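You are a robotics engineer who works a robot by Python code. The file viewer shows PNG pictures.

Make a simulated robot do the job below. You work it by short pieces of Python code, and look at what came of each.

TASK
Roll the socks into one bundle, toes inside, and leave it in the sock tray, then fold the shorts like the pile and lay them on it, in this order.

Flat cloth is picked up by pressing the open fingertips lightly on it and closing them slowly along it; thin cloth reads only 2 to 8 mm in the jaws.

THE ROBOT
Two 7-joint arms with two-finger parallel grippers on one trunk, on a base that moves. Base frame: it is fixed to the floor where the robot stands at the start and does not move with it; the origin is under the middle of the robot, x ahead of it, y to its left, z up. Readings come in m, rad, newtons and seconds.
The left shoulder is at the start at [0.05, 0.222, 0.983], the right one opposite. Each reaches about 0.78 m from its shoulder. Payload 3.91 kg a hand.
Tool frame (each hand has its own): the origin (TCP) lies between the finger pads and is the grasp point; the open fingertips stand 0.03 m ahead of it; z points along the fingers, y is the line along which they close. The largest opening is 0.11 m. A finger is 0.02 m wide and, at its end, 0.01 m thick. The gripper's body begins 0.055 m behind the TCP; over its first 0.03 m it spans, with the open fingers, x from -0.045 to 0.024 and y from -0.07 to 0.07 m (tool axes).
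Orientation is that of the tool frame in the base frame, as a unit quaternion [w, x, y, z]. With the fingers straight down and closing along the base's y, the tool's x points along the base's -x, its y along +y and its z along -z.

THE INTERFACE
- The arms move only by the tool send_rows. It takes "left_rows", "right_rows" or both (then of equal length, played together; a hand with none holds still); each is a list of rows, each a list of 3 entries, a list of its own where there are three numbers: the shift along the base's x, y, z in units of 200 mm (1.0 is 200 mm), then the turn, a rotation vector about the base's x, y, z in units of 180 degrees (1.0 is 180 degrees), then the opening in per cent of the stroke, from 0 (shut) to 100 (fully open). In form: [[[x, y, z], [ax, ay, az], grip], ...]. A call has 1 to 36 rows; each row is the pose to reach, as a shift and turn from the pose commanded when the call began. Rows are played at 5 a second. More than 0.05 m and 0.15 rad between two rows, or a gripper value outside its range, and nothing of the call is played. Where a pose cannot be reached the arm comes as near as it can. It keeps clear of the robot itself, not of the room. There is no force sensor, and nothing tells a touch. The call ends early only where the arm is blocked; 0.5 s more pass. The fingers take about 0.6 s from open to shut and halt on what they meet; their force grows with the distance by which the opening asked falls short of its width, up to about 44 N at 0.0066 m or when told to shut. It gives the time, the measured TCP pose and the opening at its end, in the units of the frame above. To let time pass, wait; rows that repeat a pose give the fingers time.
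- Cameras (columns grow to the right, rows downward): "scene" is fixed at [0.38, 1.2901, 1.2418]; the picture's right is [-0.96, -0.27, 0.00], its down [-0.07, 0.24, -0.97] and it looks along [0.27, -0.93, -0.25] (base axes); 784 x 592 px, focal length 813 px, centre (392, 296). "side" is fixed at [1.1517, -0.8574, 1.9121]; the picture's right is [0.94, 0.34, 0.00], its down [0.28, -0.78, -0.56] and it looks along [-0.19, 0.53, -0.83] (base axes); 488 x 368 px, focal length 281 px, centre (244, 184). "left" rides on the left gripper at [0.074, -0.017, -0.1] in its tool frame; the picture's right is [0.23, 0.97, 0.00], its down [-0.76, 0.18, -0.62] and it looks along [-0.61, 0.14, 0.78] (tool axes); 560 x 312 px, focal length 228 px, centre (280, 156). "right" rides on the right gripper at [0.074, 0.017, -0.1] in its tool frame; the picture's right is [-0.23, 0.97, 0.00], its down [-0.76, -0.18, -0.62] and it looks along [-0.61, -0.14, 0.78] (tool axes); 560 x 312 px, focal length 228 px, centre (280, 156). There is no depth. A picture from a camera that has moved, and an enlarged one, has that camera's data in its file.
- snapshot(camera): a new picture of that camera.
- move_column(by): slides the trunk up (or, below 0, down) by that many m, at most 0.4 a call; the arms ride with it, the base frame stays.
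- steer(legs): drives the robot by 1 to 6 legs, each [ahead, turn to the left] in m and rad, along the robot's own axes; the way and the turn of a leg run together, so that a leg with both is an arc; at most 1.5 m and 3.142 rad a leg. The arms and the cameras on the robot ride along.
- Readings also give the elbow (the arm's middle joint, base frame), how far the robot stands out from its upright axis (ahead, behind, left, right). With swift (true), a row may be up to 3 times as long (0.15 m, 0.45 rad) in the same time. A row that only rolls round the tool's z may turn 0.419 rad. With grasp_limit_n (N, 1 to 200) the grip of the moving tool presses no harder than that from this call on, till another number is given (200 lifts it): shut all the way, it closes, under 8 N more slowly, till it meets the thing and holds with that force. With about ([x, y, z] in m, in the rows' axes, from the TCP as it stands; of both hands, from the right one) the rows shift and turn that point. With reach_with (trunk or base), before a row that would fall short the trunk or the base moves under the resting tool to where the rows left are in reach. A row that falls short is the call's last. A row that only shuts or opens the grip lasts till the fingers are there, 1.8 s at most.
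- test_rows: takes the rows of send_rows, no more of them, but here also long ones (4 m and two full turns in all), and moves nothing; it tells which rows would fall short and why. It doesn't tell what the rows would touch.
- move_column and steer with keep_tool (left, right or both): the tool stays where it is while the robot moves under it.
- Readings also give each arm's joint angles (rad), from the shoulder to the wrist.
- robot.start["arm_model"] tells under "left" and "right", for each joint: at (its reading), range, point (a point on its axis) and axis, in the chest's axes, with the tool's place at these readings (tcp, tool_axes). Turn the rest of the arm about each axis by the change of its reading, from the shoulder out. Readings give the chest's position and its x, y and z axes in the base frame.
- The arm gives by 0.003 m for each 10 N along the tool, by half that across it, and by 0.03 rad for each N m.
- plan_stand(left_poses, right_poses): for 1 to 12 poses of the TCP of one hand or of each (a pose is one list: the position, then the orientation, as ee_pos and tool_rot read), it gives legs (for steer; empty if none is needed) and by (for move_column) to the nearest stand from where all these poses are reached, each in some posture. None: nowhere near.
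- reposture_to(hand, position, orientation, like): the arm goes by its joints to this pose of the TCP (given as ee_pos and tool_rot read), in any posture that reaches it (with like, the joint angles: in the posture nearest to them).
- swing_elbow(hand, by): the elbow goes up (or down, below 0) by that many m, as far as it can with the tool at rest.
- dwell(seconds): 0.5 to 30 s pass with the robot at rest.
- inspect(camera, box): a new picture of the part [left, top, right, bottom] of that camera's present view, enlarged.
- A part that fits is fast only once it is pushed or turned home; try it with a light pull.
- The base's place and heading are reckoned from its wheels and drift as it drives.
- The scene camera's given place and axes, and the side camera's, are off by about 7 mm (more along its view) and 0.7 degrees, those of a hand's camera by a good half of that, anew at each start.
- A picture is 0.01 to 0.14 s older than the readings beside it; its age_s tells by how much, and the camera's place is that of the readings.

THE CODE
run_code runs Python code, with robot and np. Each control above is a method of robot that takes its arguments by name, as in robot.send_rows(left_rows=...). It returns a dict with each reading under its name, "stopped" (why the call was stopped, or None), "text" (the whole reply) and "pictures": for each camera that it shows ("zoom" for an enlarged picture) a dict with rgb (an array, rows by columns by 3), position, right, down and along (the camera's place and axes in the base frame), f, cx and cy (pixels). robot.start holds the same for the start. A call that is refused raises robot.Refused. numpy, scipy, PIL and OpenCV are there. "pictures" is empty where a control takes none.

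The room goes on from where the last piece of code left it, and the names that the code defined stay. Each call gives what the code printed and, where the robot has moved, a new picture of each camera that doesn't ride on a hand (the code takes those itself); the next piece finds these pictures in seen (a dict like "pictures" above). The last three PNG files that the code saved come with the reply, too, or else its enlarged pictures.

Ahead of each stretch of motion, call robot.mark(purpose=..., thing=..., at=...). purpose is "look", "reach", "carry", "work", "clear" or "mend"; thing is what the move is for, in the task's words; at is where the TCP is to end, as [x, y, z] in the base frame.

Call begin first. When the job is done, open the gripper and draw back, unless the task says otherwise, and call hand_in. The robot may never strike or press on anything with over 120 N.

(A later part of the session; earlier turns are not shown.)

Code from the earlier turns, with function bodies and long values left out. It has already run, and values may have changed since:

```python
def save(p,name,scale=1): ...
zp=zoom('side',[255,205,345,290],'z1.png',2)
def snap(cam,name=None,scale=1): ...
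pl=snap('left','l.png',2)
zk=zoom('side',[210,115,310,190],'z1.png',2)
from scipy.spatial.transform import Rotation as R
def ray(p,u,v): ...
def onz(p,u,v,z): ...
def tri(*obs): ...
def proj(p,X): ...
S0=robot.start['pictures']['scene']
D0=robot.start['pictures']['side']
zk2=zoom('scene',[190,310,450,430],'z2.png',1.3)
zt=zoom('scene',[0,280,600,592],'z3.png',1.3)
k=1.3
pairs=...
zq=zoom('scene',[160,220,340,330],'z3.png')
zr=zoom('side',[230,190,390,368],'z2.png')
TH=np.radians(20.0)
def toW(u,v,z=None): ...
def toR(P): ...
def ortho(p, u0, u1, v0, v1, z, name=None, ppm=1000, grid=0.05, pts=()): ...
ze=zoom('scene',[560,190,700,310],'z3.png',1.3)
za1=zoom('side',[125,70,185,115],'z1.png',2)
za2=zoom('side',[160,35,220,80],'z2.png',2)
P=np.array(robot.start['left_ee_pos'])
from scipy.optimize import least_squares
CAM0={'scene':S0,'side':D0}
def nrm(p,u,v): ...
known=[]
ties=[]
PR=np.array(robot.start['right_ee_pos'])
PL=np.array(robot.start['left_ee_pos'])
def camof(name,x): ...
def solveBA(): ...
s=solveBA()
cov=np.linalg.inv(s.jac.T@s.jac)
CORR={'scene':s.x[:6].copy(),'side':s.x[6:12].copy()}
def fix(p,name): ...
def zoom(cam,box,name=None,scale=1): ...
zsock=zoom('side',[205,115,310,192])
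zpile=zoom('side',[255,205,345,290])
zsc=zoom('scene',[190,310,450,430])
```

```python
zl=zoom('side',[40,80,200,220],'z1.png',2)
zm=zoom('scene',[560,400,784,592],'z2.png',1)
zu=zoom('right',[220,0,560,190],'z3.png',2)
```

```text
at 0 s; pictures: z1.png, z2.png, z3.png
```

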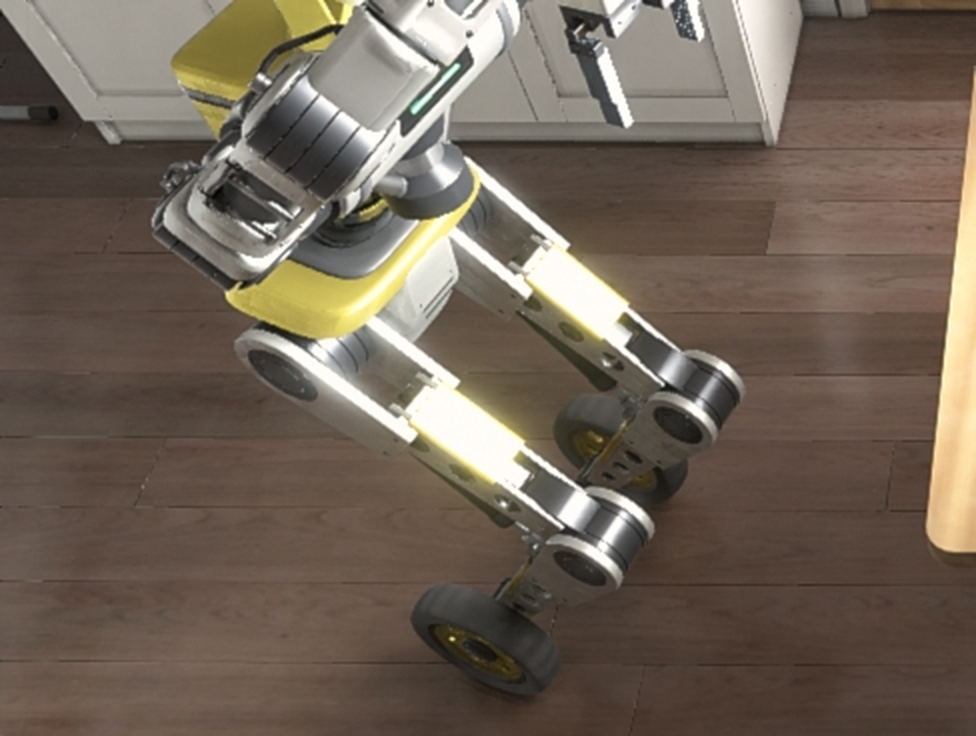

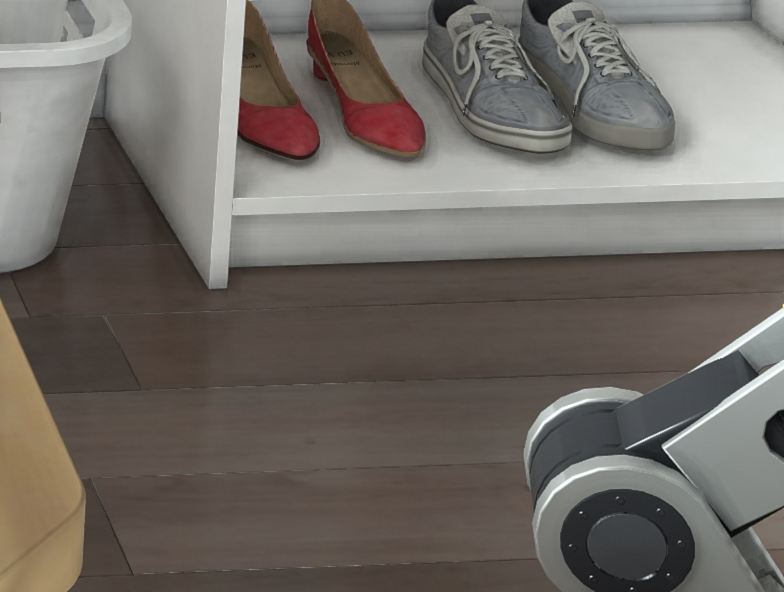

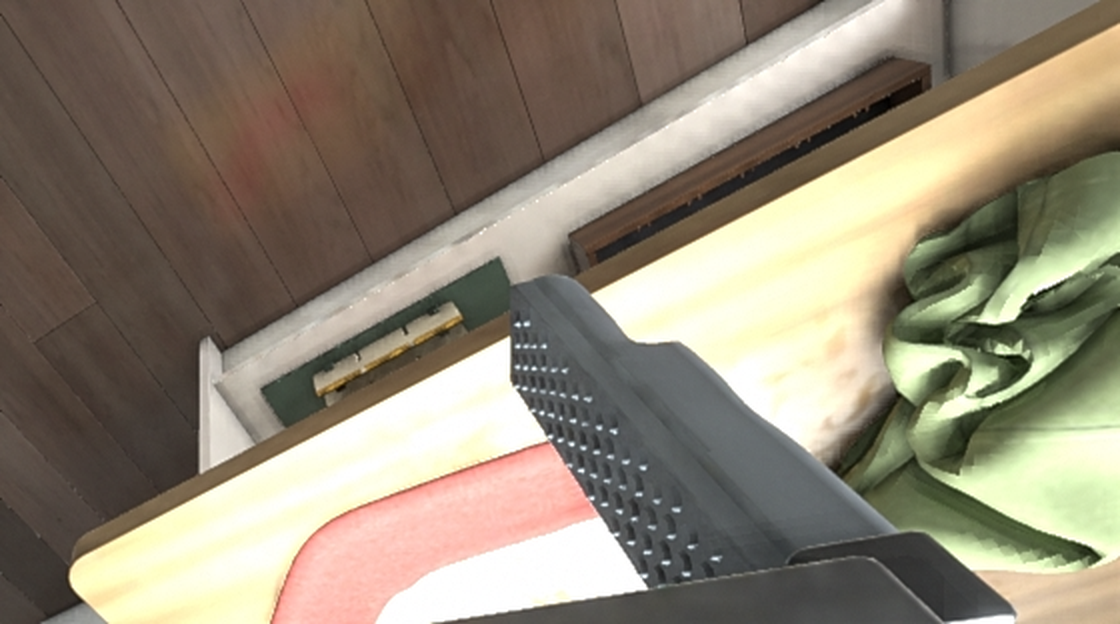

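```python
print('under-table unit front foot (right end)',toR(onz(zu,203/2,338/2,0)),toR(onz(zu,640/2,103/2,0)), toR(onz(pl,718/2,126/2,0)))
# knee
for y in (0.14,0.16,0.18):
    o,d=ray(zm,628,547); c=o+d*(y-o[1])/d[1]; o,d=ray(zm,533,540); e=o+d*(y-o[1])/d[1]
    o,d=ray(zl,578/2,566/2); c2=o+d*(-y-o[1])/d[1]
    print(y,c.round(3),e.round(3),c2.round(3))
print('wheel',onz(zl,480/2,652/2,0.1))
# sill corner
ztf=fix(zt,'scene'); zpf=fix(zp,'side')
X,e=tri((zpf,700/2,22/2),(ztf,304/1.3,252/1.3)); print('sill',toR(X),e)
Df=fix(D0,'side'); Sf=fix(S0,'scene')
print('table corners',[toR(onz(Df,u,v,0.781)).round(3) for u,v in [(203,184),(214,78),(245,61),(306,61)]])
print('grey thing', toR(onz(Df,246,244,0)),toR(onz(Df,246,244,0.4)))
print('basket',toR(onz(Df,212,360,0.3)), 'wardrobe foot',toR(onz(zm,228,288,0)))
```

```text
under-table unit front foot (right end) [ 0.79559484 -0.43060986  0.        ] [0.83357283 0.29896392 0.        ] [0.80192512 0.5684353  0.        ]
0.14 [0.197 0.14  0.534] [0.239 0.14  0.53 ] [ 0.122 -0.14   0.35 ]
0.16 [0.2   0.16  0.546] [0.242 0.16  0.543] [ 0.151 -0.16   0.393]
0.18 [0.203 0.18  0.559] [0.244 0.18  0.555] [ 0.18  -0.18   0.437]
wheel [-0.09427688 -0.19827208  0.1       ]
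sill [ 1.13790529 -0.59709581  0.8292    ] [0.0032, 0.0032]
table corners [array([ 0.582, -0.438,  0.781]), array([0.588, 0.394, 0.781]), array([0.79 , 0.58 , 0.781]), array([1.209, 0.575, 0.781])]
grey thing [ 0.79075022 -0.4319012   0.        ] [ 0.79001681 -0.59260686  0.4       ]
basket [ 0.62112769 -1.14680121  0.3       ] wardrobe foot [-0.00334166 -1.16938845  0.        ]
at 0 s; pictures: none, as the robot has not moved
```

```python
AM=robot.start['arm_model']
def fk(h,q,full=False):
    m=AM[h]; T=np.eye(4); pts=[];axs=[]
    for i in range(7):
        a=np.array(m['axis'][i]);a=a/np.linalg.norm(a);p=np.array(m['point'][i])
        pts.append(T[:3,:3]@p+T[:3,3]);axs.append(T[:3,:3]@a)
        Rm=R.from_rotvec(a*(q[i]-m['at'][i])).as_matrix();M=np.eye(4);M[:3,:3]=Rm;M[:3,3]=p-Rm@p
        T=T@M
    P=T[:3,:3]@np.array(m['tcp'])+T[:3,3]; Rm=T[:3,:3]@R.from_matrix(np.array(m['tool_axes']).T).as_matrix()
    return (P,Rm,np.array(pts),np.array(axs)) if full else (P,Rm)
def ik(h,P,Rm,q0,w=0.02,margin=0.05):
    rg=np.array(AM[h]['range']); q0=np.clip(q0,rg[:,0]+margin+1e-3,rg[:,1]-margin-1e-3)
    def f(q):
        p,r=fk(h,q); return np.r_[(p-P)*10,R.from_matrix(r@Rm.T).as_rotvec()*2,w*(q-q0)]
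    s=least_squares(f,q0,bounds=(rg[:,0]+margin,rg[:,1]-margin),xtol=1e-5,ftol=1e-6)
    return s.x,np.linalg.norm(s.fun[:3])/10,np.linalg.norm(s.fun[3:6])/2
for h in ('left','right'):
    P,Rm,pts,axs=fk(h,np.zeros(7),True); print(h,P.round(3));print(Rm.round(2));print(pts.round(3));print(axs.round(2))
print(robot.plan_stand.__doc__)
print([a for a in dir(robot) if not a.startswith('_')])
```

```text
left [ 0.05   0.222 -0.776]
[[-1. -0. -0.]
 [-0.  1.  0.]
 [ 0.  0. -1.]]
[[ 0.05   0.158  0.   ]
 [ 0.05   0.222  0.   ]
 [ 0.05   0.222 -0.089]
 [ 0.07   0.222 -0.298]
 [ 0.05   0.222 -0.39 ]
 [ 0.05   0.222 -0.586]
 [ 0.05   0.222 -0.641]]
[[ 0. -1.  0.]
 [ 1.  0. -0.]
 [ 0. -0.  1.]
 [ 0. -1. -0.]
 [ 0.  0.  1.]
 [ 0. -1. -0.]
 [ 0. -0.  1.]]
right [ 0.05  -0.222 -0.776]
[[-1. -0. -0.]
 [-0.  1.  0.]
 [ 0.  0. -1.]]
[[ 0.05  -0.158  0.   ]
 [ 0.05  -0.222  0.   ]
 [ 0.05  -0.222 -0.089]
 [ 0.07  -0.222 -0.298]
 [ 0.05  -0.222 -0.39 ]
 [ 0.05  -0.222 -0.586]
 [ 0.05  -0.222 -0.641]]
[[ 0. -1.  0.]
 [-1.  0.  0.]
 [-0.  0. -1.]
 [-0. -1. -0.]
 [-0.  0. -1.]
 [ 0. -1. -0.]
 [-0.  0. -1.]]
None
['Refused', 'start']
at 0 s; pictures: none, as the robot has not moved
```

```python
ST=dict(robot.start)
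def upd(r):
    global ST
    ST={**ST,**{k:v for k,v in r.items() if k not in('pictures',)}}
    return r
def q2m(q): return R.from_quat([q[1],q[2],q[3],q[0]]).as_matrix()
def m2q(M):
    q=R.from_matrix(M).as_quat(); return [float(q[3]),float(q[0]),float(q[1]),float(q[2])]
P=np.array(ST['left_ee_pos'])
robot.mark(purpose='reach',thing='socks',at=[float(P[0]),float(P[1]),float(P[2]+0.18)])
r=upd(robot.move_column(by=0.18)); print(r['text'])
zl=zoom('side',[40,60,220,220],'z1.png',2)
zm=zoom('scene',[500,300,784,592],'z2.png',1)
```

```text
clock: 2.7
left_ee_pos: [0.3923, 0.3757, 1.2307]
left_tool_rot: [0.0, -0.001, 1.0, 0.001]
left_gripper_width: 0.1105
left_joint angles: [-0.278, 2.264, 0.572, 1.503, 2.234, -1.784, 0.305]
left_elbow: [0.1225, 0.4446, 1.3469]
right_ee_pos: [0.4017, -0.0235, 1.2984]
right_tool_rot: [0.0, 0.001, 1.0, -0.001]
right_gripper_width: 0.1099
right_joint angles: [2.274, 0.147, -1.492, 1.1, -0.984, 2.011, -2.023]
right_elbow: [0.2741, -0.2447, 1.3527]
trunk travel left (down, up): [-0.405, 0.077]
robot x, y, heading: [0.0007, -0.0011, 0.002]
stands out: [0.448, 0.293, 0.514, 0.31]
chest position: [-0.0006, 0.0002, 1.1624]
chest axes: [[1.0, 0.0, -0.0002], [0.0, 1.0, -0.0001], [0.0002, 0.0001, 1.0]]
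at 3 s; pictures: scene, side, z1.png, z2.png
```

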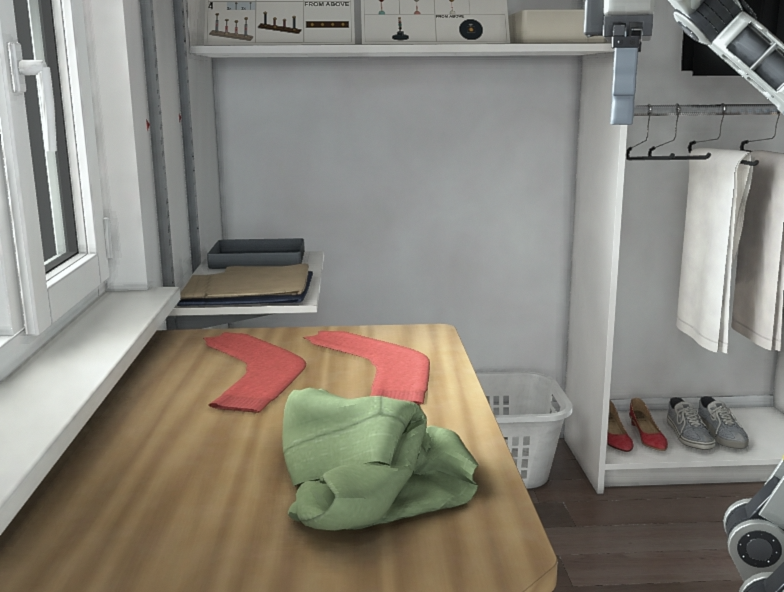

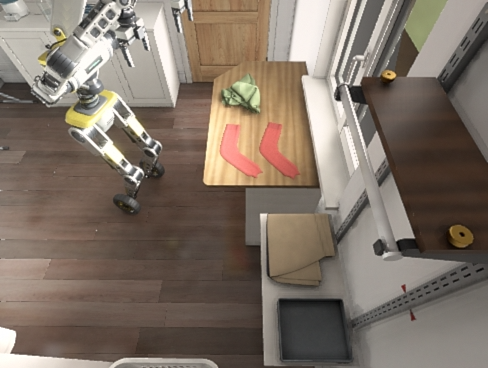

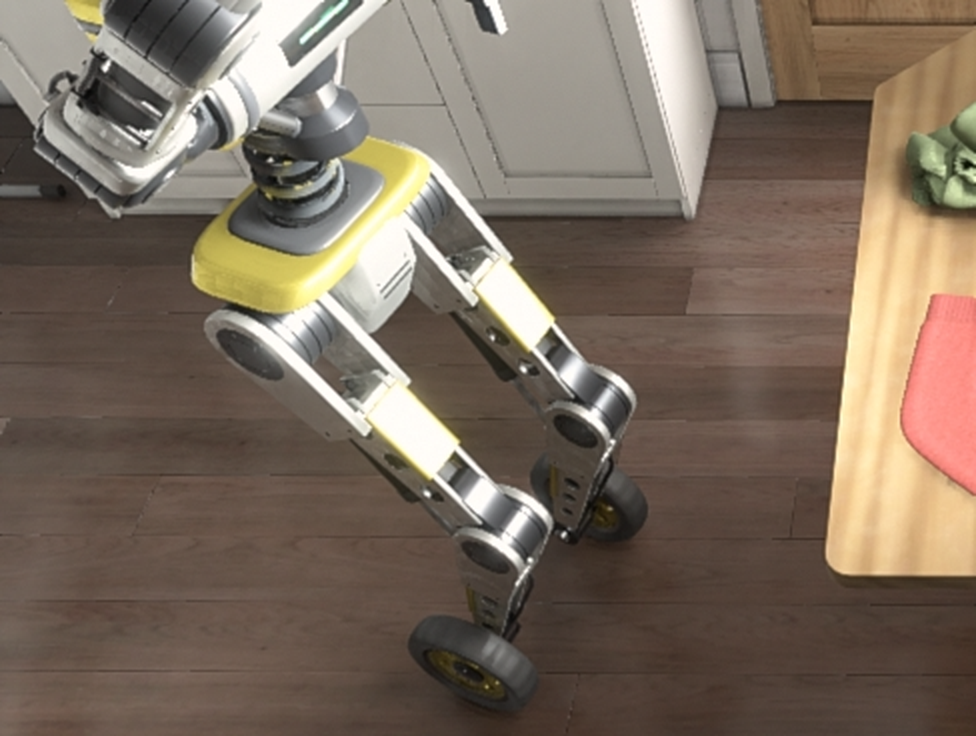

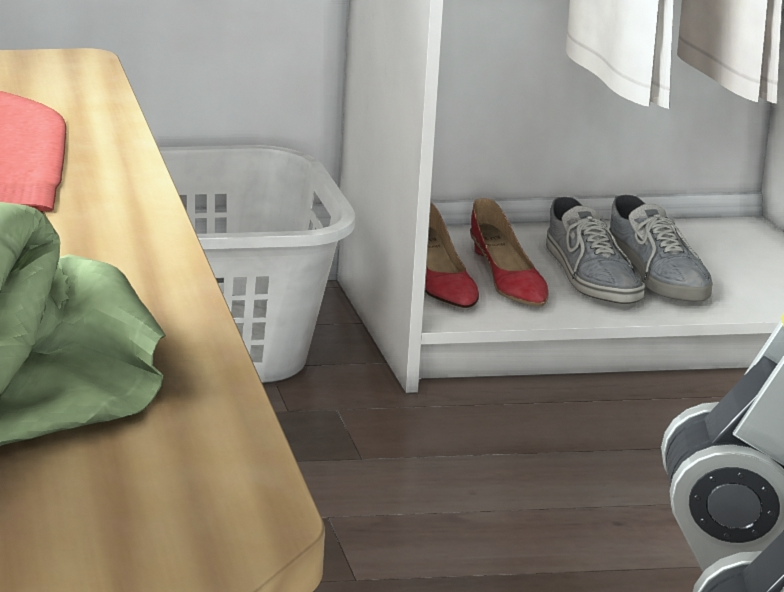

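```python
for y in (0.18,0.2,0.22):
    f=lambda p,u,v,y:(lambda o,d:(o+d*(y-o[1])/d[1]).round(3))(*ray(p,u,v))
    print(y,'knee',f(zm,735,506,y),'front',f(zm,671,490,y),'thigh',f(zm,783,320,y-0.04),'| side knee',f(zl,486/2,552/2,-y),'hip',f(zl,250/2,350/2,-y))
RZ=lambda a:R.from_euler('z',a,degrees=True).as_matrix()
DOWN=np.diag([-1.,1,-1])
def ori(yaw=0,tx=0,ty=0,tz=0):
    # room frame: yaw from default, then turns about the tool's own x, y, z (degrees)
    return RZ(yaw)@DOWN@R.from_euler('XYZ',[tx,ty,tz],degrees=True).as_matrix()
def tochest(P,M,base,zc=1.1624):
    Rb=RZ(base[2]); return Rb.T@(np.array(P)-[base[0],base[1],zc]),Rb.T@M
base=(0.41,-0.15,0)
q=np.array(ST['left_joint angles'])
for n,P,M in [('B',(0.957,-0.045,0.81),ori(-15)),('A',(0.72,-0.05,0.81),ori(-6)),('up1',(0.76,-0.07,1.0),ori(-60,0)),('up2',(0.8,-0.07,1.2),ori(-110,-30)),('hang',(0.85,-0.07,1.33),ori(-135,-45)),('orb',(0.75,0.03,1.15),ori(-135,-50))]:
    q,e,ea=ik('left',*tochest(P,M,base),q); print(n,q.round(2),round(e,4),round(ea,3),M[:,2].round(2))
```

```text
0.18 knee [0.174 0.18  0.608] front [0.215 0.18  0.614] thigh [0.15  0.14  0.733] | side knee [ 0.153 -0.18   0.508] hip [-0.036 -0.18   0.825]
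0.2 knee [0.177 0.2   0.62 ] front [0.218 0.2   0.625] thigh [0.154 0.16  0.741] | side knee [ 0.182 -0.2    0.55 ] hip [-0.001 -0.2    0.857]
0.22 knee [0.181 0.22  0.631] front [0.221 0.22  0.636] thigh [0.158 0.18  0.75 ] | side knee [ 0.212 -0.22   0.591] hip [ 0.034 -0.22   0.889]
B [-1.1   2.52  0.61  1.82  1.8  -0.53  0.68] 0.1357 0.335 [ 0.  0. -1.]
A [-1.1   2.52  0.54  2.3   1.33 -0.59  1.48] 0.0759 0.195 [ 0.  0. -1.]
up1 [-1.1   2.52  1.18  2.15  1.83 -1.21  0.36] 0.0173 0.078 [ 0.  0. -1.]
up2 [-0.81  2.48  1.48  2.04  1.82 -1.37 -0.52] 0.0 0.0 [ 0.47 -0.17 -0.87]
hang [-0.87  2.44  1.7   1.66  1.95 -1.31 -1.22] 0.0 0.0 [ 0.5  -0.5  -0.71]
orb [-1.04  1.68  1.57  2.46  1.8  -1.02 -1.26] 0.0039 0.019 [ 0.54 -0.54 -0.64]
at 3 s; pictures: none, as the robot has not moved
```

```python
QN=np.array([0.7,0.6,0,1.3,0,-0.8,0])
def gik(h,P,M,n=12,seed=0,qn=None):
    rs=np.random.RandomState(seed); rg=np.array(AM[h]['range']); out=[]
    for i in range(n):
        q0=np.r_[rs.uniform(0,1.5),rs.uniform(0.2,1.2),rs.uniform(-1.5,1.5),rs.uniform(0.5,2),rs.uniform(-2.5,2.5),rs.uniform(-1.5,1.5),rs.uniform(-2.5,2.5)]
        q,e,ea=ik(h,P,M,q0,w=0.005)
        if e<0.002 and ea<0.01: out.append(q)
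    return out
base=(0.375,-0.15,0)
for q in gik('left',*tochest((0.957,-0.045,0.81),ori(-15),base)): print(q.round(2),fk('left',q,True)[2][3].round(2))
print()
for q in gik('left',*tochest((0.85,-0.07,1.33),ori(-135,-45),base)): print(q.round(2),fk('left',q,True)[2][3].round(2))
```

```text
[ 0.96 -0.29  0.23  0.64 -0.35 -1.59 -0.16] [ 0.3   0.14 -0.15]
[ 0.97 -0.32  0.32  0.64  2.69  1.57  2.95] [ 0.3   0.13 -0.15]
[ 1.38  0.09 -1.92  0.64 -1.39  1.2  -2.85] [ 0.34  0.23 -0.06]
[ 0.99 -0.07 -0.47  0.64  0.35 -1.59  0.07] [ 0.31  0.19 -0.15]
[ 0.98 -0.35  0.43  0.64 -0.55 -1.56 -0.22] [ 0.29  0.13 -0.14]
[ 0.98 -0.35  0.43  0.64 -0.55 -1.56 -0.22] [ 0.29  0.13 -0.14]
[ 0.98 -0.35  0.43  0.64 -0.55 -1.56 -0.22] [ 0.29  0.13 -0.14]
[ 1.08  0.04 -0.91  0.64 -2.36  1.51 -2.95] [ 0.32  0.22 -0.13]
[ 0.95 -0.24  0.08  0.64 -0.21 -1.6  -0.11] [ 0.3   0.15 -0.15]
[ 1.   -0.04 -0.57  0.64  0.45 -1.57  0.1 ] [ 0.31  0.2  -0.15]

[ 1.87  0.51 -0.89  1.53 -1.57  1.64  1.89] [0.3  0.35 0.09]
[ 2.15  0.63 -1.34  1.53 -1.28  1.37  1.85] [0.26 0.38 0.14]
[ 1.69  0.32 -0.55  1.53  1.3  -1.9  -1.28] [0.33 0.31 0.05]
[ 1.7   0.34 -0.58  1.53  1.33 -1.88 -1.28] [0.33 0.31 0.05]
[ 1.66  0.27 -0.48  1.53  1.24 -1.96 -1.3 ] [0.34 0.29 0.04]
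[ 1.66  0.27 -0.48  1.53  1.24 -1.96 -1.3 ] [0.34 0.29 0.04]
[ 1.66  0.27 -0.48  1.53 -1.9   1.96  1.84] [0.34 0.29 0.04]
[ 1.66  0.27 -0.48  1.53  1.24 -1.96 -1.3 ] [0.34 0.29 0.04]
[ 1.66  0.27 -0.48  1.53  1.24 -1.96 -1.3 ] [0.34 0.29 0.04]
at 3 s; pictures: none, as the robot has not moved
```

```python
def mand(az,pitch,roll):
    # fingers point to azimuth az (deg, room), pitch down; roll 0 = camera on top... tool x up
    z=np.array([np.cos(np.radians(az))*np.cos(np.radians(pitch)),np.sin(np.radians(az))*np.cos(np.radians(pitch)),-np.sin(np.radians(pitch))])
    x=np.array([0,0,1.])-z*z[2]; x/=np.linalg.norm(x); y=np.cross(z,x)
    return np.stack([x,y,z],1)@RZ(roll)
def sweep(h,P,az,pitch,q0,rolls,w=0.01):
    q=q0.copy(); out=[]
    for r_ in rolls:
        q,e,ea=ik(h,*tochest(P,mand(az,pitch,r_),base),q,w=w)
        out.append((r_,q.copy(),e,ea))
        if e>0.004 or ea>0.03: break
    return out
for az,pitch in [(45,25),(60,25),(30,25)]:
    P=(0.85,-0.09,0.95)
    sols=gik('right',*tochest(P,mand(az,pitch,0),base),n=10)
    print('az',az)
    for q in sols[:4]:
        a=sweep('right',P,az,pitch,q,np.arange(0,720,15)); b=sweep('right',P,az,pitch,q,-np.arange(0,720,15))
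        print(q.round(2),'range',b[-2][0],a[-2][0],b[-2][1].round(2),a[-2][1].round(2))
```

```text
az 45
[ 0.39  0.12 -0.68  1.92 -2.8   0.99  0.05] range -210 195 [ 0.86  0.44 -1.22  1.92 -2.81  0.81 -2.95] [ 0.18 -0.23 -0.37  1.92 -2.81  1.13  2.95]
[ 0.27 -0.05 -0.52  1.92  0.32 -1.07  2.95] range -495 15 [ 1.97  0.06 -2.52  1.92 -0.24 -0.76 -2.95] [ 0.17 -0.27 -0.37  1.92  0.27 -1.14  2.95]
[ 0.18 -0.24 -0.39  1.92  0.28 -1.13  2.73] range -495 15 [ 1.97  0.06 -2.52  1.92 -0.24 -0.76 -2.95] [ 0.14 -0.34 -0.32  1.92  0.26 -1.16  2.87]
[ 0.81  0.43 -1.18  1.92  0.3  -0.82 -2.46] range -135 375 [ 1.97  0.06 -2.52  1.92 -0.24 -0.76 -2.95] [ 0.14 -0.35 -0.31  1.92  0.25 -1.16  2.86]
az 60
[ 0.56  0.3  -0.78  1.84 -2.34  0.87 -0.15] range -225 210 [ 1.4   0.53 -1.81  1.84 -2.81  0.34 -2.81] [ 0.24 -0.35 -0.18  1.84 -2.62  1.35  2.86]
[ 0.54  0.27 -0.74  1.84  0.79 -0.9   2.95] range -510 30 [ 1.94  0.18 -2.52  1.83 -0.79 -0.51 -2.95] [ 0.26 -0.25 -0.25  1.84  0.58 -1.29  2.95]
[ 1.79  0.34 -2.3   1.84  2.61  0.39  2.35] range -330 45 [ 1.94  0.18 -2.52  1.82  2.35  0.51 -2.95] [ 1.69  0.41 -2.17  1.84  2.81  0.34  2.82]
[ 0.3  -0.13 -0.34  1.84  0.64 -1.22  2.54] range -510 30 [ 1.94  0.18 -2.52  1.83 -0.79 -0.51 -2.95] [ 0.25 -0.28 -0.23  1.84  0.56 -1.31  2.92]
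az 30
[ 0.08 -0.35 -0.46  1.94 -0.12 -1.04  2.95] range -495 0 [ 2.02 -0.11 -2.52  1.94  0.13 -0.99 -2.94] [ 0.08 -0.35 -0.46  1.94 -0.12 -1.04  2.95]
[ 0.08 -0.35 -0.46  1.94 -0.12 -1.03  2.94] range -495 0 [ 2.02 -0.11 -2.52  1.94  0.13 -0.99 -2.94] [ 0.08 -0.35 -0.46  1.94 -0.12 -1.03  2.95]
[ 0.6   0.24 -1.03  1.94 -0.03 -1.1  -2.41] range -135 360 [ 2.02 -0.11 -2.51  1.94  0.13 -0.99 -2.95] [ 0.08 -0.35 -0.46  1.94 -0.12 -1.03  2.94]
[ 1.01  0.37 -1.45  1.94  0.03 -1.1  -1.94] range -135 360 [ 2.02 -0.11 -2.51  1.94  0.13 -0.99 -2.95] [ 0.08 -0.35 -0.46  1.94 -0.12 -1.03  2.94]
at 3 s; pictures: none, as the robot has not moved
```

```python
def sim_legs(p,legs,n=20):
    x,y,t=p; path=[(x,y,t)]
    for s_,a in legs:
        for i in range(n):
            x+=s_/n*np.cos(t+a/n/2); y+=s_/n*np.sin(t+a/n/2); t+=a/n; path.append((x,y,t))
    return np.array(path)
p0=ST['robot x, y, heading']; tgt=np.r_[toW(0.375,-0.15),TH]
f=lambda z:sim_legs(p0,[[z[0],z[1]],[z[0],z[2]]])[-1]-tgt
z=least_squares(f,[0.2,0,0.3]).x; legs=[[float(z[0]),float(z[1])],[float(z[0]),float(z[2])]]; print(legs)
robot.mark(purpose='reach',thing='socks',at=[float(v) for v in toW(0.767,0.226,1.23)])
r=upd(robot.steer(legs=legs)); print(r['text'])
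```

```text
[[0.20399603614125975, -0.2340426967531562], [0.20399603614125975, 0.5811085471522401]]
clock: 6.2
left_ee_pos: [0.643, 0.4709, 1.2321]
left_tool_rot: [0.001, -0.169, 0.986, 0.0]
left_gripper_width: 0.1105
left_joint angles: [-0.279, 2.269, 0.574, 1.497, 2.236, -1.785, 0.304]
left_elbow: [0.3643, 0.4475, 1.3459]
right_ee_pos: [0.7844, 0.0988, 1.2997]
right_tool_rot: [0.001, -0.168, 0.986, 0.0]
right_gripper_width: 0.1099
right_joint angles: [2.276, 0.141, -1.491, 1.093, -0.984, 2.014, -2.026]
right_elbow: [0.736, -0.153, 1.3554]
trunk travel left (down, up): [-0.404, 0.079]
robot x, y, heading: [0.3957, -0.0112, 0.335]
stands out: [0.449, 0.293, 0.513, 0.309]
chest position: [0.3979, -0.0126, 1.1626]
chest axes: [[0.9438, 0.3305, -0.0002], [-0.3305, 0.9438, 0.0], [0.0001, 0.0001, 1.0]]
at 6 s; pictures: scene, side
```

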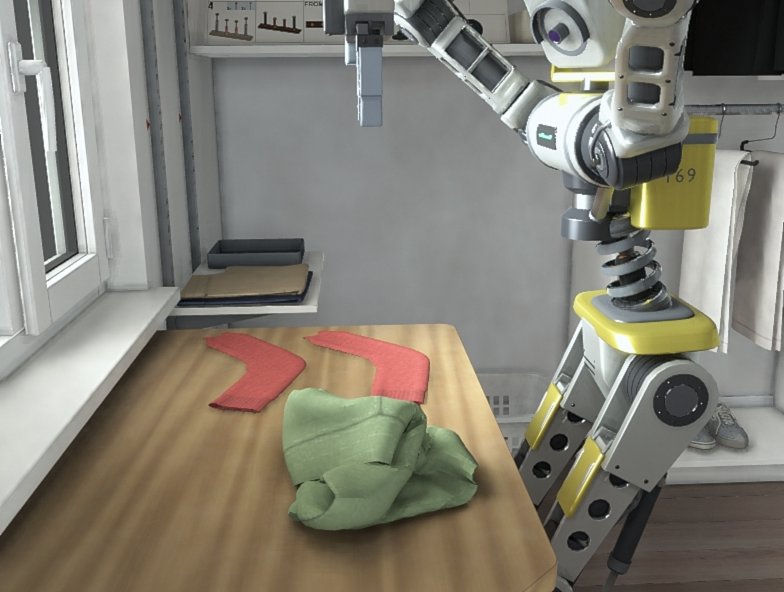

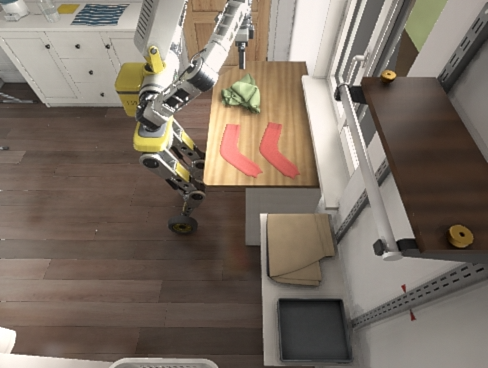

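```python
from scipy.interpolate import PchipInterpolator
from scipy.spatial.transform import Slerp
RT=R.from_euler('z',TH).as_matrix()
OFF=np.zeros(3)   # true(room) - odometry(room)
def r2b(P): return RT@(np.asarray(P,float)-OFF)
def b2r(P): return RT.T@np.asarray(P,float)+OFF
def meas(h): return b2r(ST[h+'_ee_pos']),RT.T@q2m(ST[h+'_tool_rot']),ST[h+'_gripper_width']
CMD={}
def sync(h=None):
    for k_ in ([h] if h else ['left','right']):
        g=CMD[k_][2] if k_ in CMD else 0.11
        P,M,_=meas(k_); CMD[k_]=(P,M,g)
sync()
def path(start,wps,v=0.035,w=0.12,n=None,ease=True):
    # wps: list of (P,M,grip[m]); None keeps the former value
    W=[start]
    for p in wps: W.append(tuple(W[-1][i] if p[i] is None else p[i] for i in range(3)))
    Ps=np.array([np.asarray(p[0],float) for p in W]); Rs=R.from_matrix([p[1] for p in W]); G=np.array([p[2] for p in W])
    d=np.maximum(np.linalg.norm(np.diff(Ps,axis=0),axis=1)/v,(Rs[1:]*Rs[:-1].inv()).magnitude()/w); d=np.maximum(d,np.abs(np.diff(G))/0.03); d=np.maximum(d,0.3)
    t=np.r_[0,np.cumsum(d)]; fP=PchipInterpolator(t,Ps); fR=Slerp(t,Rs)
    N=n or int(np.ceil(t[-1]+(1.5 if ease else 0)))
    while True:
        x=np.arange(1,N+1)/N
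        if ease:
            a=min(0.35,1.5/N); vm=1/(1-a)
            s_=np.where(x<a,vm*x**2/(2*a),np.where(x>1-a,1-vm*(1-x)**2/(2*a),vm*(x-a/2)))
        else: s_=x
        tt=np.clip(s_*t[-1],0,t[-1]); PP=fP(tt); RR=fR(tt); GG=np.interp(tt,t,G)
        allP=np.vstack([Ps[0],PP]); allR=R.concatenate([Rs[0],RR])
        if n or (np.linalg.norm(np.diff(allP,axis=0),axis=1).max()<max(0.049,v*1.25) and (allR[1:]*allR[:-1].inv()).magnitude().max()<max(0.148,w*1.2)): break
        N+=1
    return [(PP[i],RR[i].as_matrix(),float(GG[i])) for i in range(N)]
def torows(h,tr):
    P0,M0,_=CMD[h]; out=[]
    for P,M,g in tr:
        dp=RT@(np.asarray(P)-P0)/0.2; rv=RT@R.from_matrix(M@M0.T).as_rotvec()/np.pi
        out.append([[float(a) for a in dp],[float(a) for a in rv],float(np.clip(g/0.11*100,0,100))])
    return out
def pad(tr,n): return tr+[tr[-1]]*(n-len(tr))
def status(hs=('left','right')):
    for h in hs:
        P,M,g=meas(h); print(h,'P',P.round(4),'err',((P-CMD[h][0])*1000).round(1),'ang %.1f'%np.degrees(R.from_matrix(M@CMD[h][1].T).magnitude()),'grip',g,'q',np.round(ST[h+'_joint angles'],2))
    print('t',ST['clock'],'chest',b2r(ST['chest position']).round(3))
def test(left=None,right=None):
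    kw={}; n=max(len(t) for t in (left,right) if t)
    idx=np.unique(np.linspace(0,n-1,min(n,36)).round().astype(int))
    for h,t in (('left',left),('right',right)):
        if t: t=pad(t,n); kw[h+'_rows']=torows(h,[t[i] for i in idx])
    r=robot.test_rows(**kw); print(r['text']); return r
def play(left=None,right=None,quiet=False,**opt):
    T={h:t for h,t in (('left',left),('right',right)) if t}; n=max(len(t) for t in T.values())
    T={h:pad(t,n) for h,t in T.items()}
    nch=int(np.ceil(n/36)); cuts=np.linspace(0,n,nch+1).round().astype(int)
    for a,b in zip(cuts[:-1],cuts[1:]):
        r=upd(robot.send_rows(**{h+'_rows':torows(h,t[a:b]) for h,t in T.items()},**opt))
        for h,t in T.items(): CMD[h]=(np.asarray(t[b-1][0],float),t[b-1][1],t[b-1][2])
        if r['stopped']:
            print('STOPPED',r['stopped']); print(r['text']); status(tuple(T)); sync(); return False
    global LAST; LAST=r
    if not quiet: status(tuple(T))
    return True
def mark(purpose,thing,P): robot.mark(purpose=purpose,thing=thing,at=[float(round(a,4)) for a in r2b(P)])
status()
tr=path(CMD['left'],[((0.95,-0.03,0.98),ori(-15),0.07),((0.955,-0.043,0.87),None,None)])
print(len(tr)); r=test(left=tr); print(r.keys())
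```

```text
left P [0.7653 0.2226 1.2321] err [0. 0. 0.] ang 0.0 grip 0.1105 q [-0.28  2.27  0.57  1.5   2.24 -1.78  0.3 ]
right P [ 0.7709 -0.1754  1.2997] err [0. 0. 0.] ang 0.0 grip 0.1099 q [ 2.28  0.14 -1.49  1.09 -0.98  2.01 -2.03]
t 6.2 chest [ 0.37  -0.148  1.163]
17
left hand would fall short: row 7, 8, 9, 10, 11, 12, 13, 14, 15, 16, 17 (row 7: joint 1, 2 at its end (1 is at the shoulder); short by 0.005 m and 0.0 rad; another posture of the arm reaches the last pose; with reach_with the robot looks for a place from which the rows are in reach)
dict_keys(['stopped', 'text', 'left hand would fall short', 'pictures'])
at 6 s; pictures: scene, side
```

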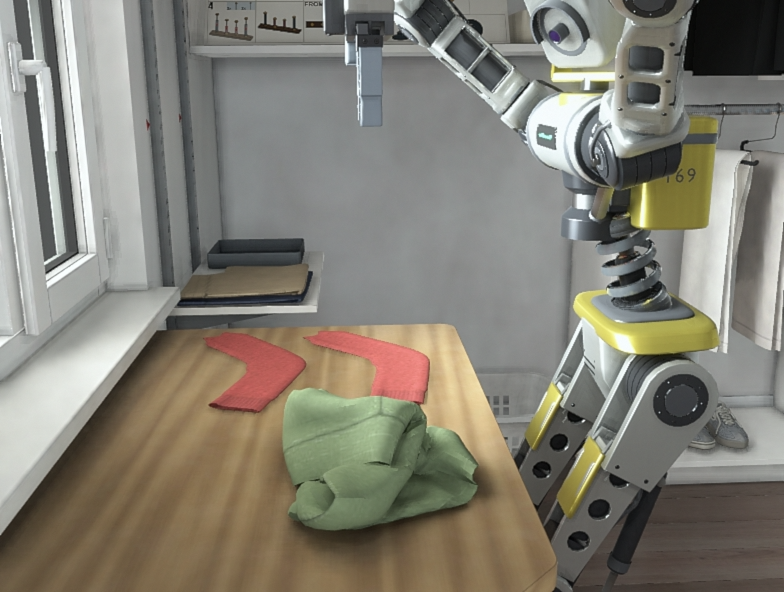

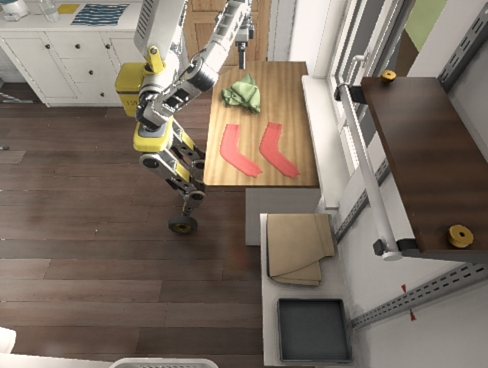

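```python
def curbase():
    c=b2r(ST['chest position']); ax=np.array(ST['chest axes']); return (c[0],c[1],np.degrees(np.arctan2(ax[0][1],ax[0][0])-TH)),c[2]
def ikr(h,P,M,q0,**kw):
    b,zc=curbase(); return ik(h,*tochest(P,M,b,zc),np.array(q0,float),**kw)
def repo(h,P,M,like):
    r=upd(robot.reposture_to(hand=h,position=[float(a) for a in r2b(P)],orientation=m2q(RT@M),like=[float(a) for a in like]))
    CMD[h]=(np.array(P,float),M,CMD[h][2]); 
    if r['stopped']: print('STOPPED',r['text']); sync(h)
    status((h,))
P=(0.955,-0.043,0.92);M=ori(-15)
q,e,ea=ikr('left',P,M,[1.1,0.15,-0.8,0.8,0.6,-1.6,0.1]); print(q.round(2),e,ea)
mark('reach','far sock',P)
repo('left',P,M,q)
pl=snap('left','l.png',2)
za=zoom('scene',[170,290,370,440],'z1.png',1.3)
zb=zoom('side',[240,85,310,145],'z2.png',2)
```

```text
[ 1.15  0.08 -0.72  0.87  0.7  -1.82  0.24] 7.039841119453015e-06 1.4467699838058778e-05
left P [ 0.9563 -0.0443  0.9202] err [ 1.3 -1.3  0.2] ang 0.1 grip 0.1105 q [ 1.15  0.08 -0.73  0.87  0.72 -1.81  0.24]
t 11.0 chest [ 0.37  -0.148  1.163]
at 11 s; pictures: scene, side, l.png, z1.png, z2.png
```

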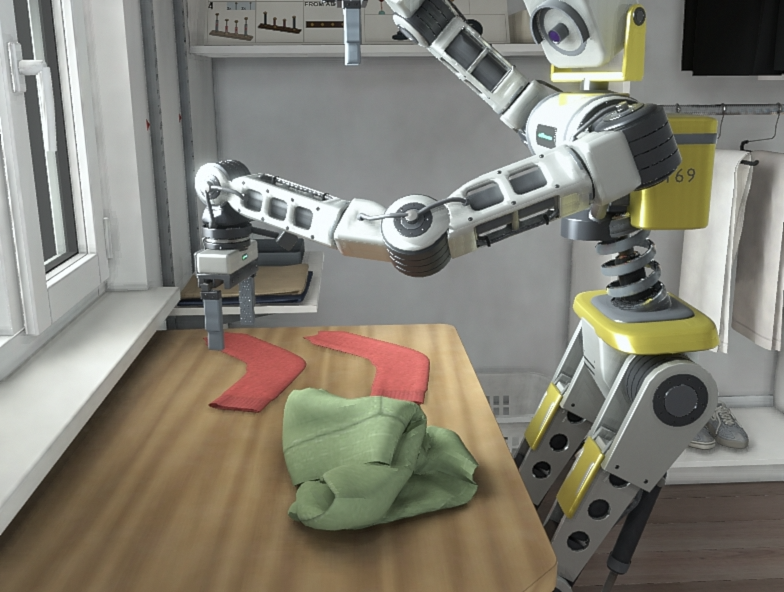

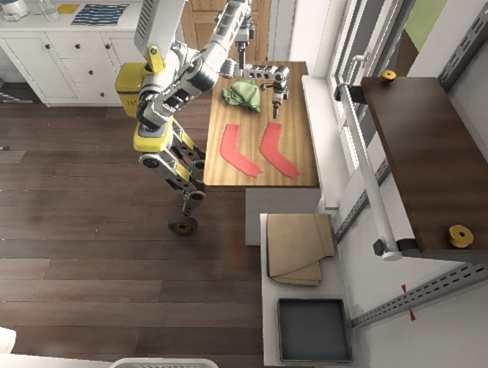

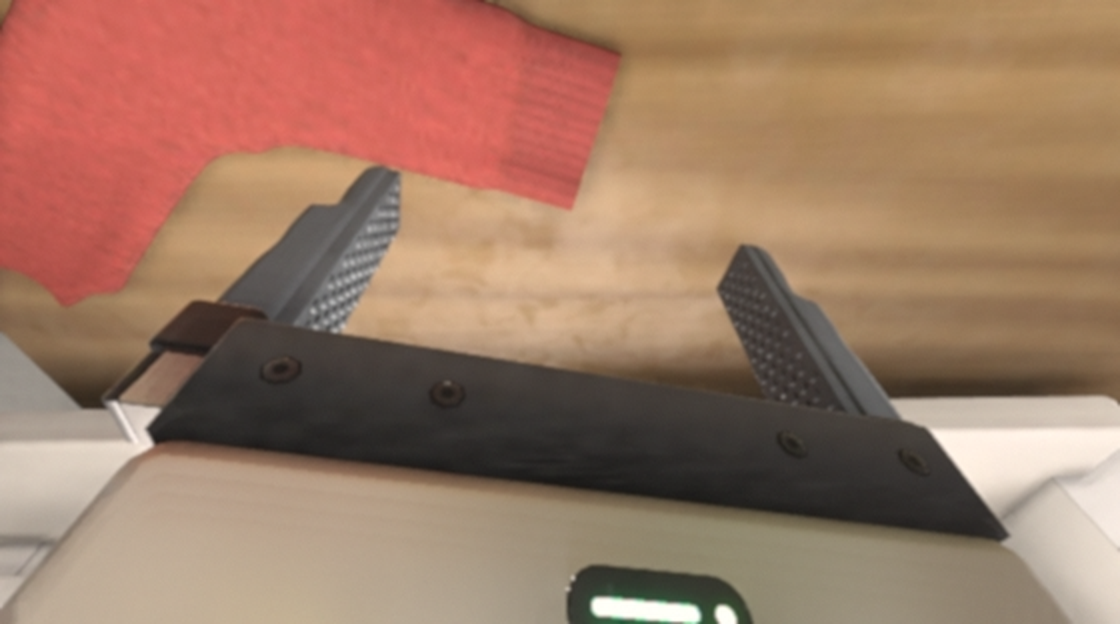

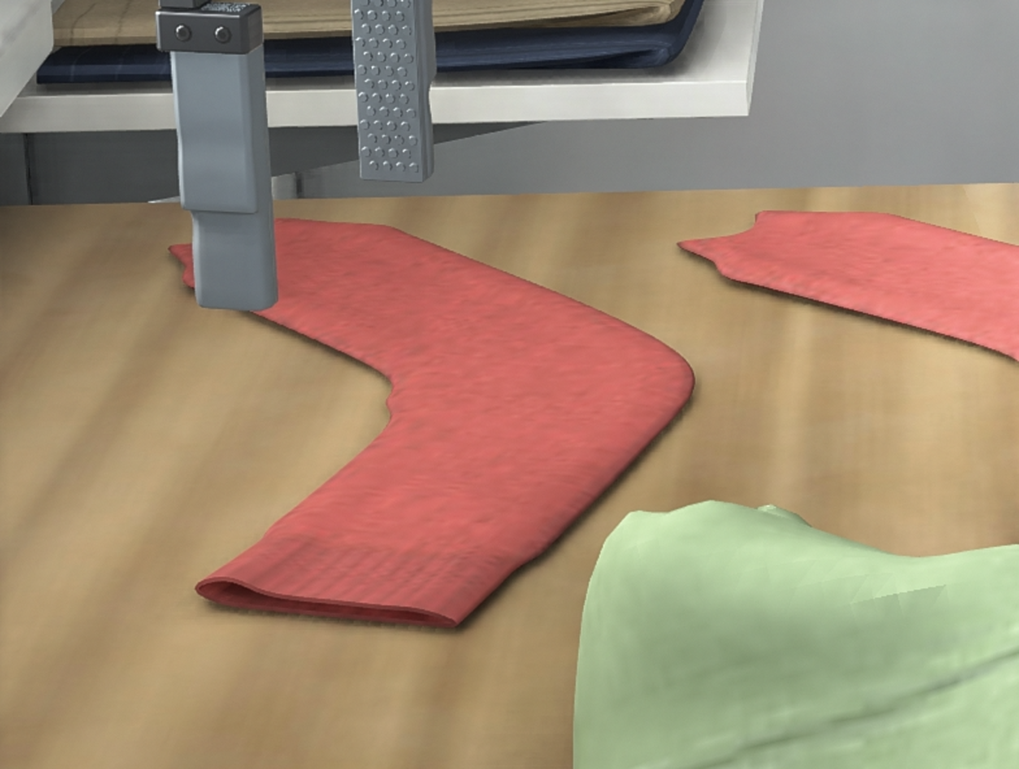

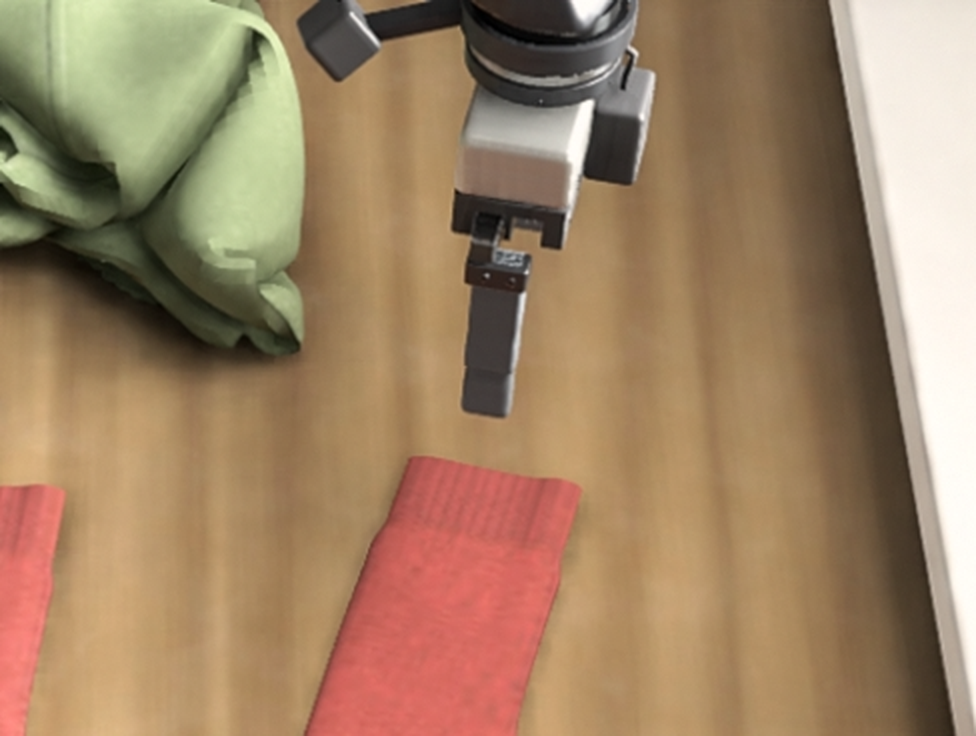

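```python
def tip(h,x,y,z=0.03):
    return np.array(ST[h+'_ee_pos'])+q2m(ST[h+'_tool_rot'])@np.array([x,y,z])
print(1.3*proj(za,tip('left',0,.065)),(230,309)); print(1.3*proj(za,tip('left',0,-.055)),(391,181)); print(2*proj(zb,tip('left',0,-.065)),(485,415))
def fitoff(obs):
    def f(o):
        r=[]
        for p,X,uv in obs:
            oo,d=ray(p,*uv); w=X+RT@o-oo; r+=list(w-d*(w@d))
        return r
    s=least_squares(f,np.zeros(3)); return s.x,np.abs(s.fun).max()
print(fitoff([(za,tip('left',0,.065),(230/1.3,309/1.3)),(za,tip('left',0,-.055),(391/1.3,181/1.3)),(zb,tip('left',0,-.065),(485/2,415/2))]))
print('fixed',[toR(tri((za,a[0]/1.3,a[1]/1.3),(zb,b[0]/2,b[1]/2))[0]).round(4) for a,b in [((196,589),(581,487)),((460,625),(412,457))]])
for z in (0.78,0.785,0.79): print(z,toR(onz(pl,572/2,209/2,z)).round(4),toR(onz(pl,622/2,54/2,z)).round(4),toR(onz(pl,65/2,305/2,z)).round(4))
print('finger in handcam',2*proj(pl,tip('left',-.01,-.055)),2*proj(pl,tip('left',.01,-.055)),2*proj(pl,tip('left',-.01,.055)),2*proj(pl,tip('left',.01,.055)))
```

```text
[235.19513445 314.17679451] (230, 309)
[397.69634904 186.04093228] (391, 181)
[478.22341563 417.04855526] (485, 415)
(array([ 0.00197182, -0.00045896,  0.00148071]), np.float64(0.0006050322793035579))
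fixed [array([ 0.999 , -0.043 ,  0.7872]), array([ 0.9224, -0.0192,  0.7836])]
0.78 [ 0.9962 -0.0369  0.78  ] [ 0.9188 -0.0127  0.78  ] [ 1.0559 -0.3761  0.78  ]
0.785 [ 0.9937 -0.037   0.785 ] [ 0.918  -0.0132  0.785 ] [ 1.0523 -0.3691  0.785 ]
0.79 [ 0.9913 -0.037   0.79  ] [ 0.9172 -0.0138  0.79  ] [ 1.0486 -0.3621  0.79  ]
finger in handcam [381.30130287 240.58127203] [380.70300708 183.14908895] [696.92388253 302.35735226] [721.69586067 255.82009902]
at 11 s; pictures: none, as the robot has not moved
```

```python
def setoff(o):
    global OFF
    d=np.array(o,float)-OFF; OFF=np.array(o,float)
    for h in CMD: CMD[h]=(CMD[h][0]+d,CMD[h][1],CMD[h][2])
setoff([0.002,-0.0005,0.0015])
ZT=0.781
P=(0.9553,-0.050,ZT+0.032)
mark('reach','far sock cuff',P)
tr=path(CMD['left'],[((0.9553,-0.050,0.83),ori(-15.5),0.052)])+path(((0.9553,-0.050,0.83),ori(-15.5),0.052),[(P,None,None)],v=0.007,ease=False)
play(left=tr)
pl=snap('left','l.png',2)
za=zoom('scene',[185,340,315,438],'z1.png',1.3)
```

```text
left P [ 0.9558 -0.0502  0.8141] err [ 0.5 -0.2  1.1] ang 0.3 grip 0.0518 q [ 1.05  0.01 -0.77  0.63  0.66 -1.54  0.16]
t 13.1 chest [ 0.372 -0.149  1.164]
at 13 s; pictures: scene, side, l.png, z1.png
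```

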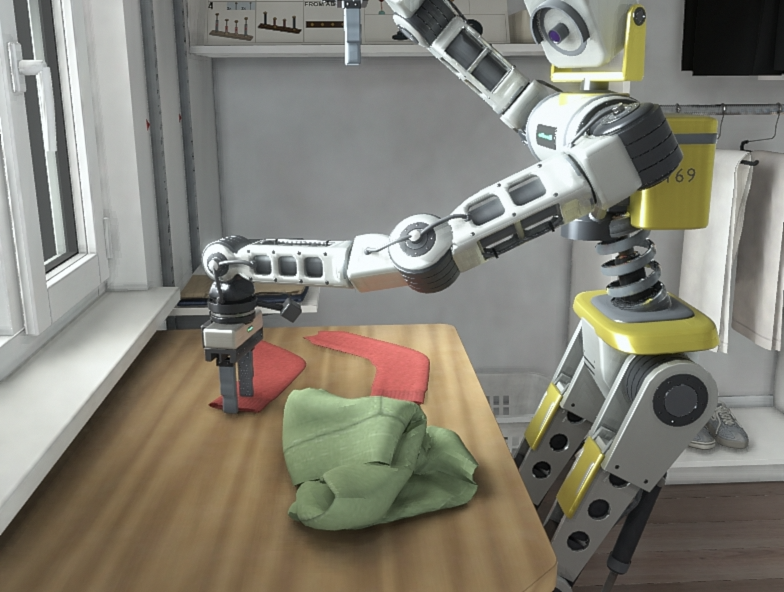

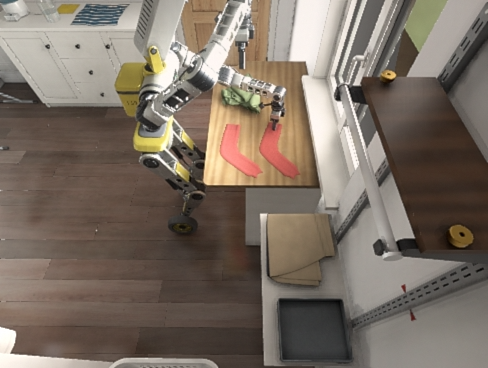

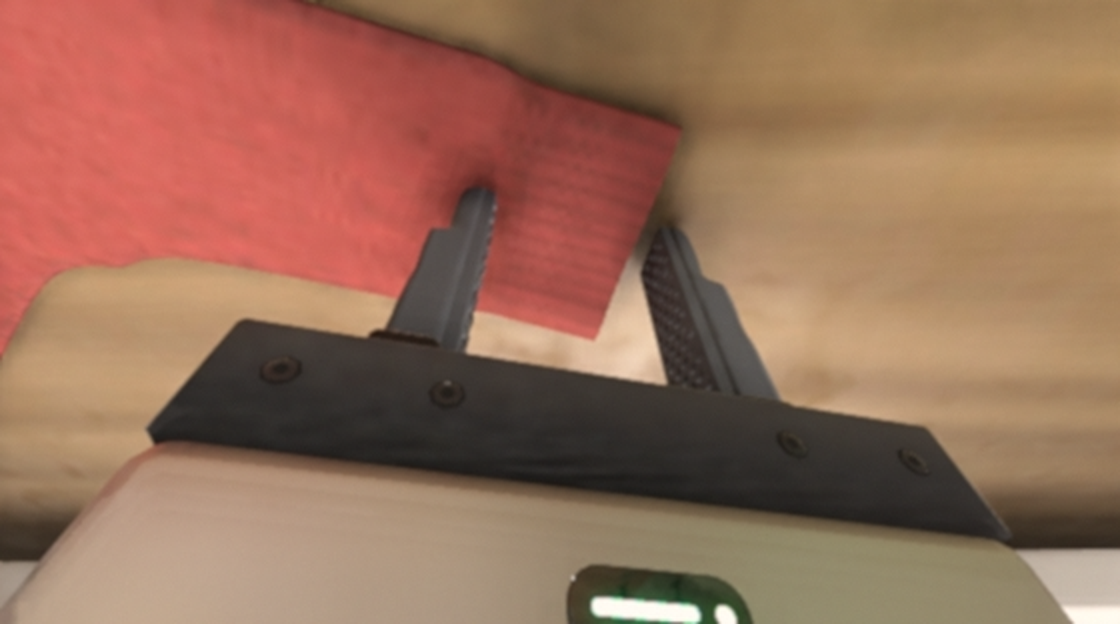

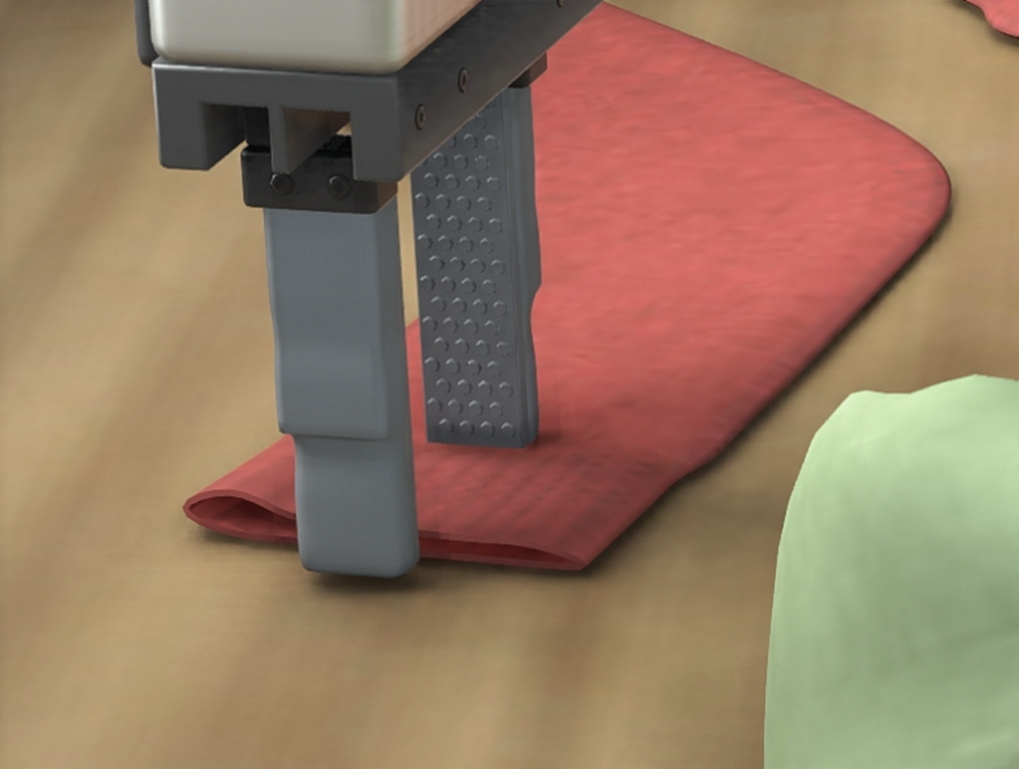

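```python
def hold(h,g=None,n=1,dz=0):
    P,M,g0=CMD[h]; g=g0 if g is None else g
    return [(P+[0,0,dz],M,g0+(g-g0)*(i+1)/n) for i in range(n)]
P=CMD['left'][0]+[0,0,-0.003];M=CMD['left'][1]
mark('reach','far sock cuff',P)
tr=[(P,M,0.052)]+[(P,M,g) for g in np.linspace(0.045,0,7)]+[(P,M,0)]
play(left=tr)
pl=snap('left','l.png',2)
za=zoom('scene',[185,340,315,438],'z1.png',1.3)
```

```text
left P [ 0.9552 -0.0506  0.8137] err [-0.1 -0.6  3.7] ang 0.3 grip 0.0037 q [ 1.05  0.01 -0.77  0.63  0.65 -1.53  0.16]
t 16.5 chest [ 0.371 -0.149  1.164]
at 17 s; pictures: scene, side, l.png, z1.png
```

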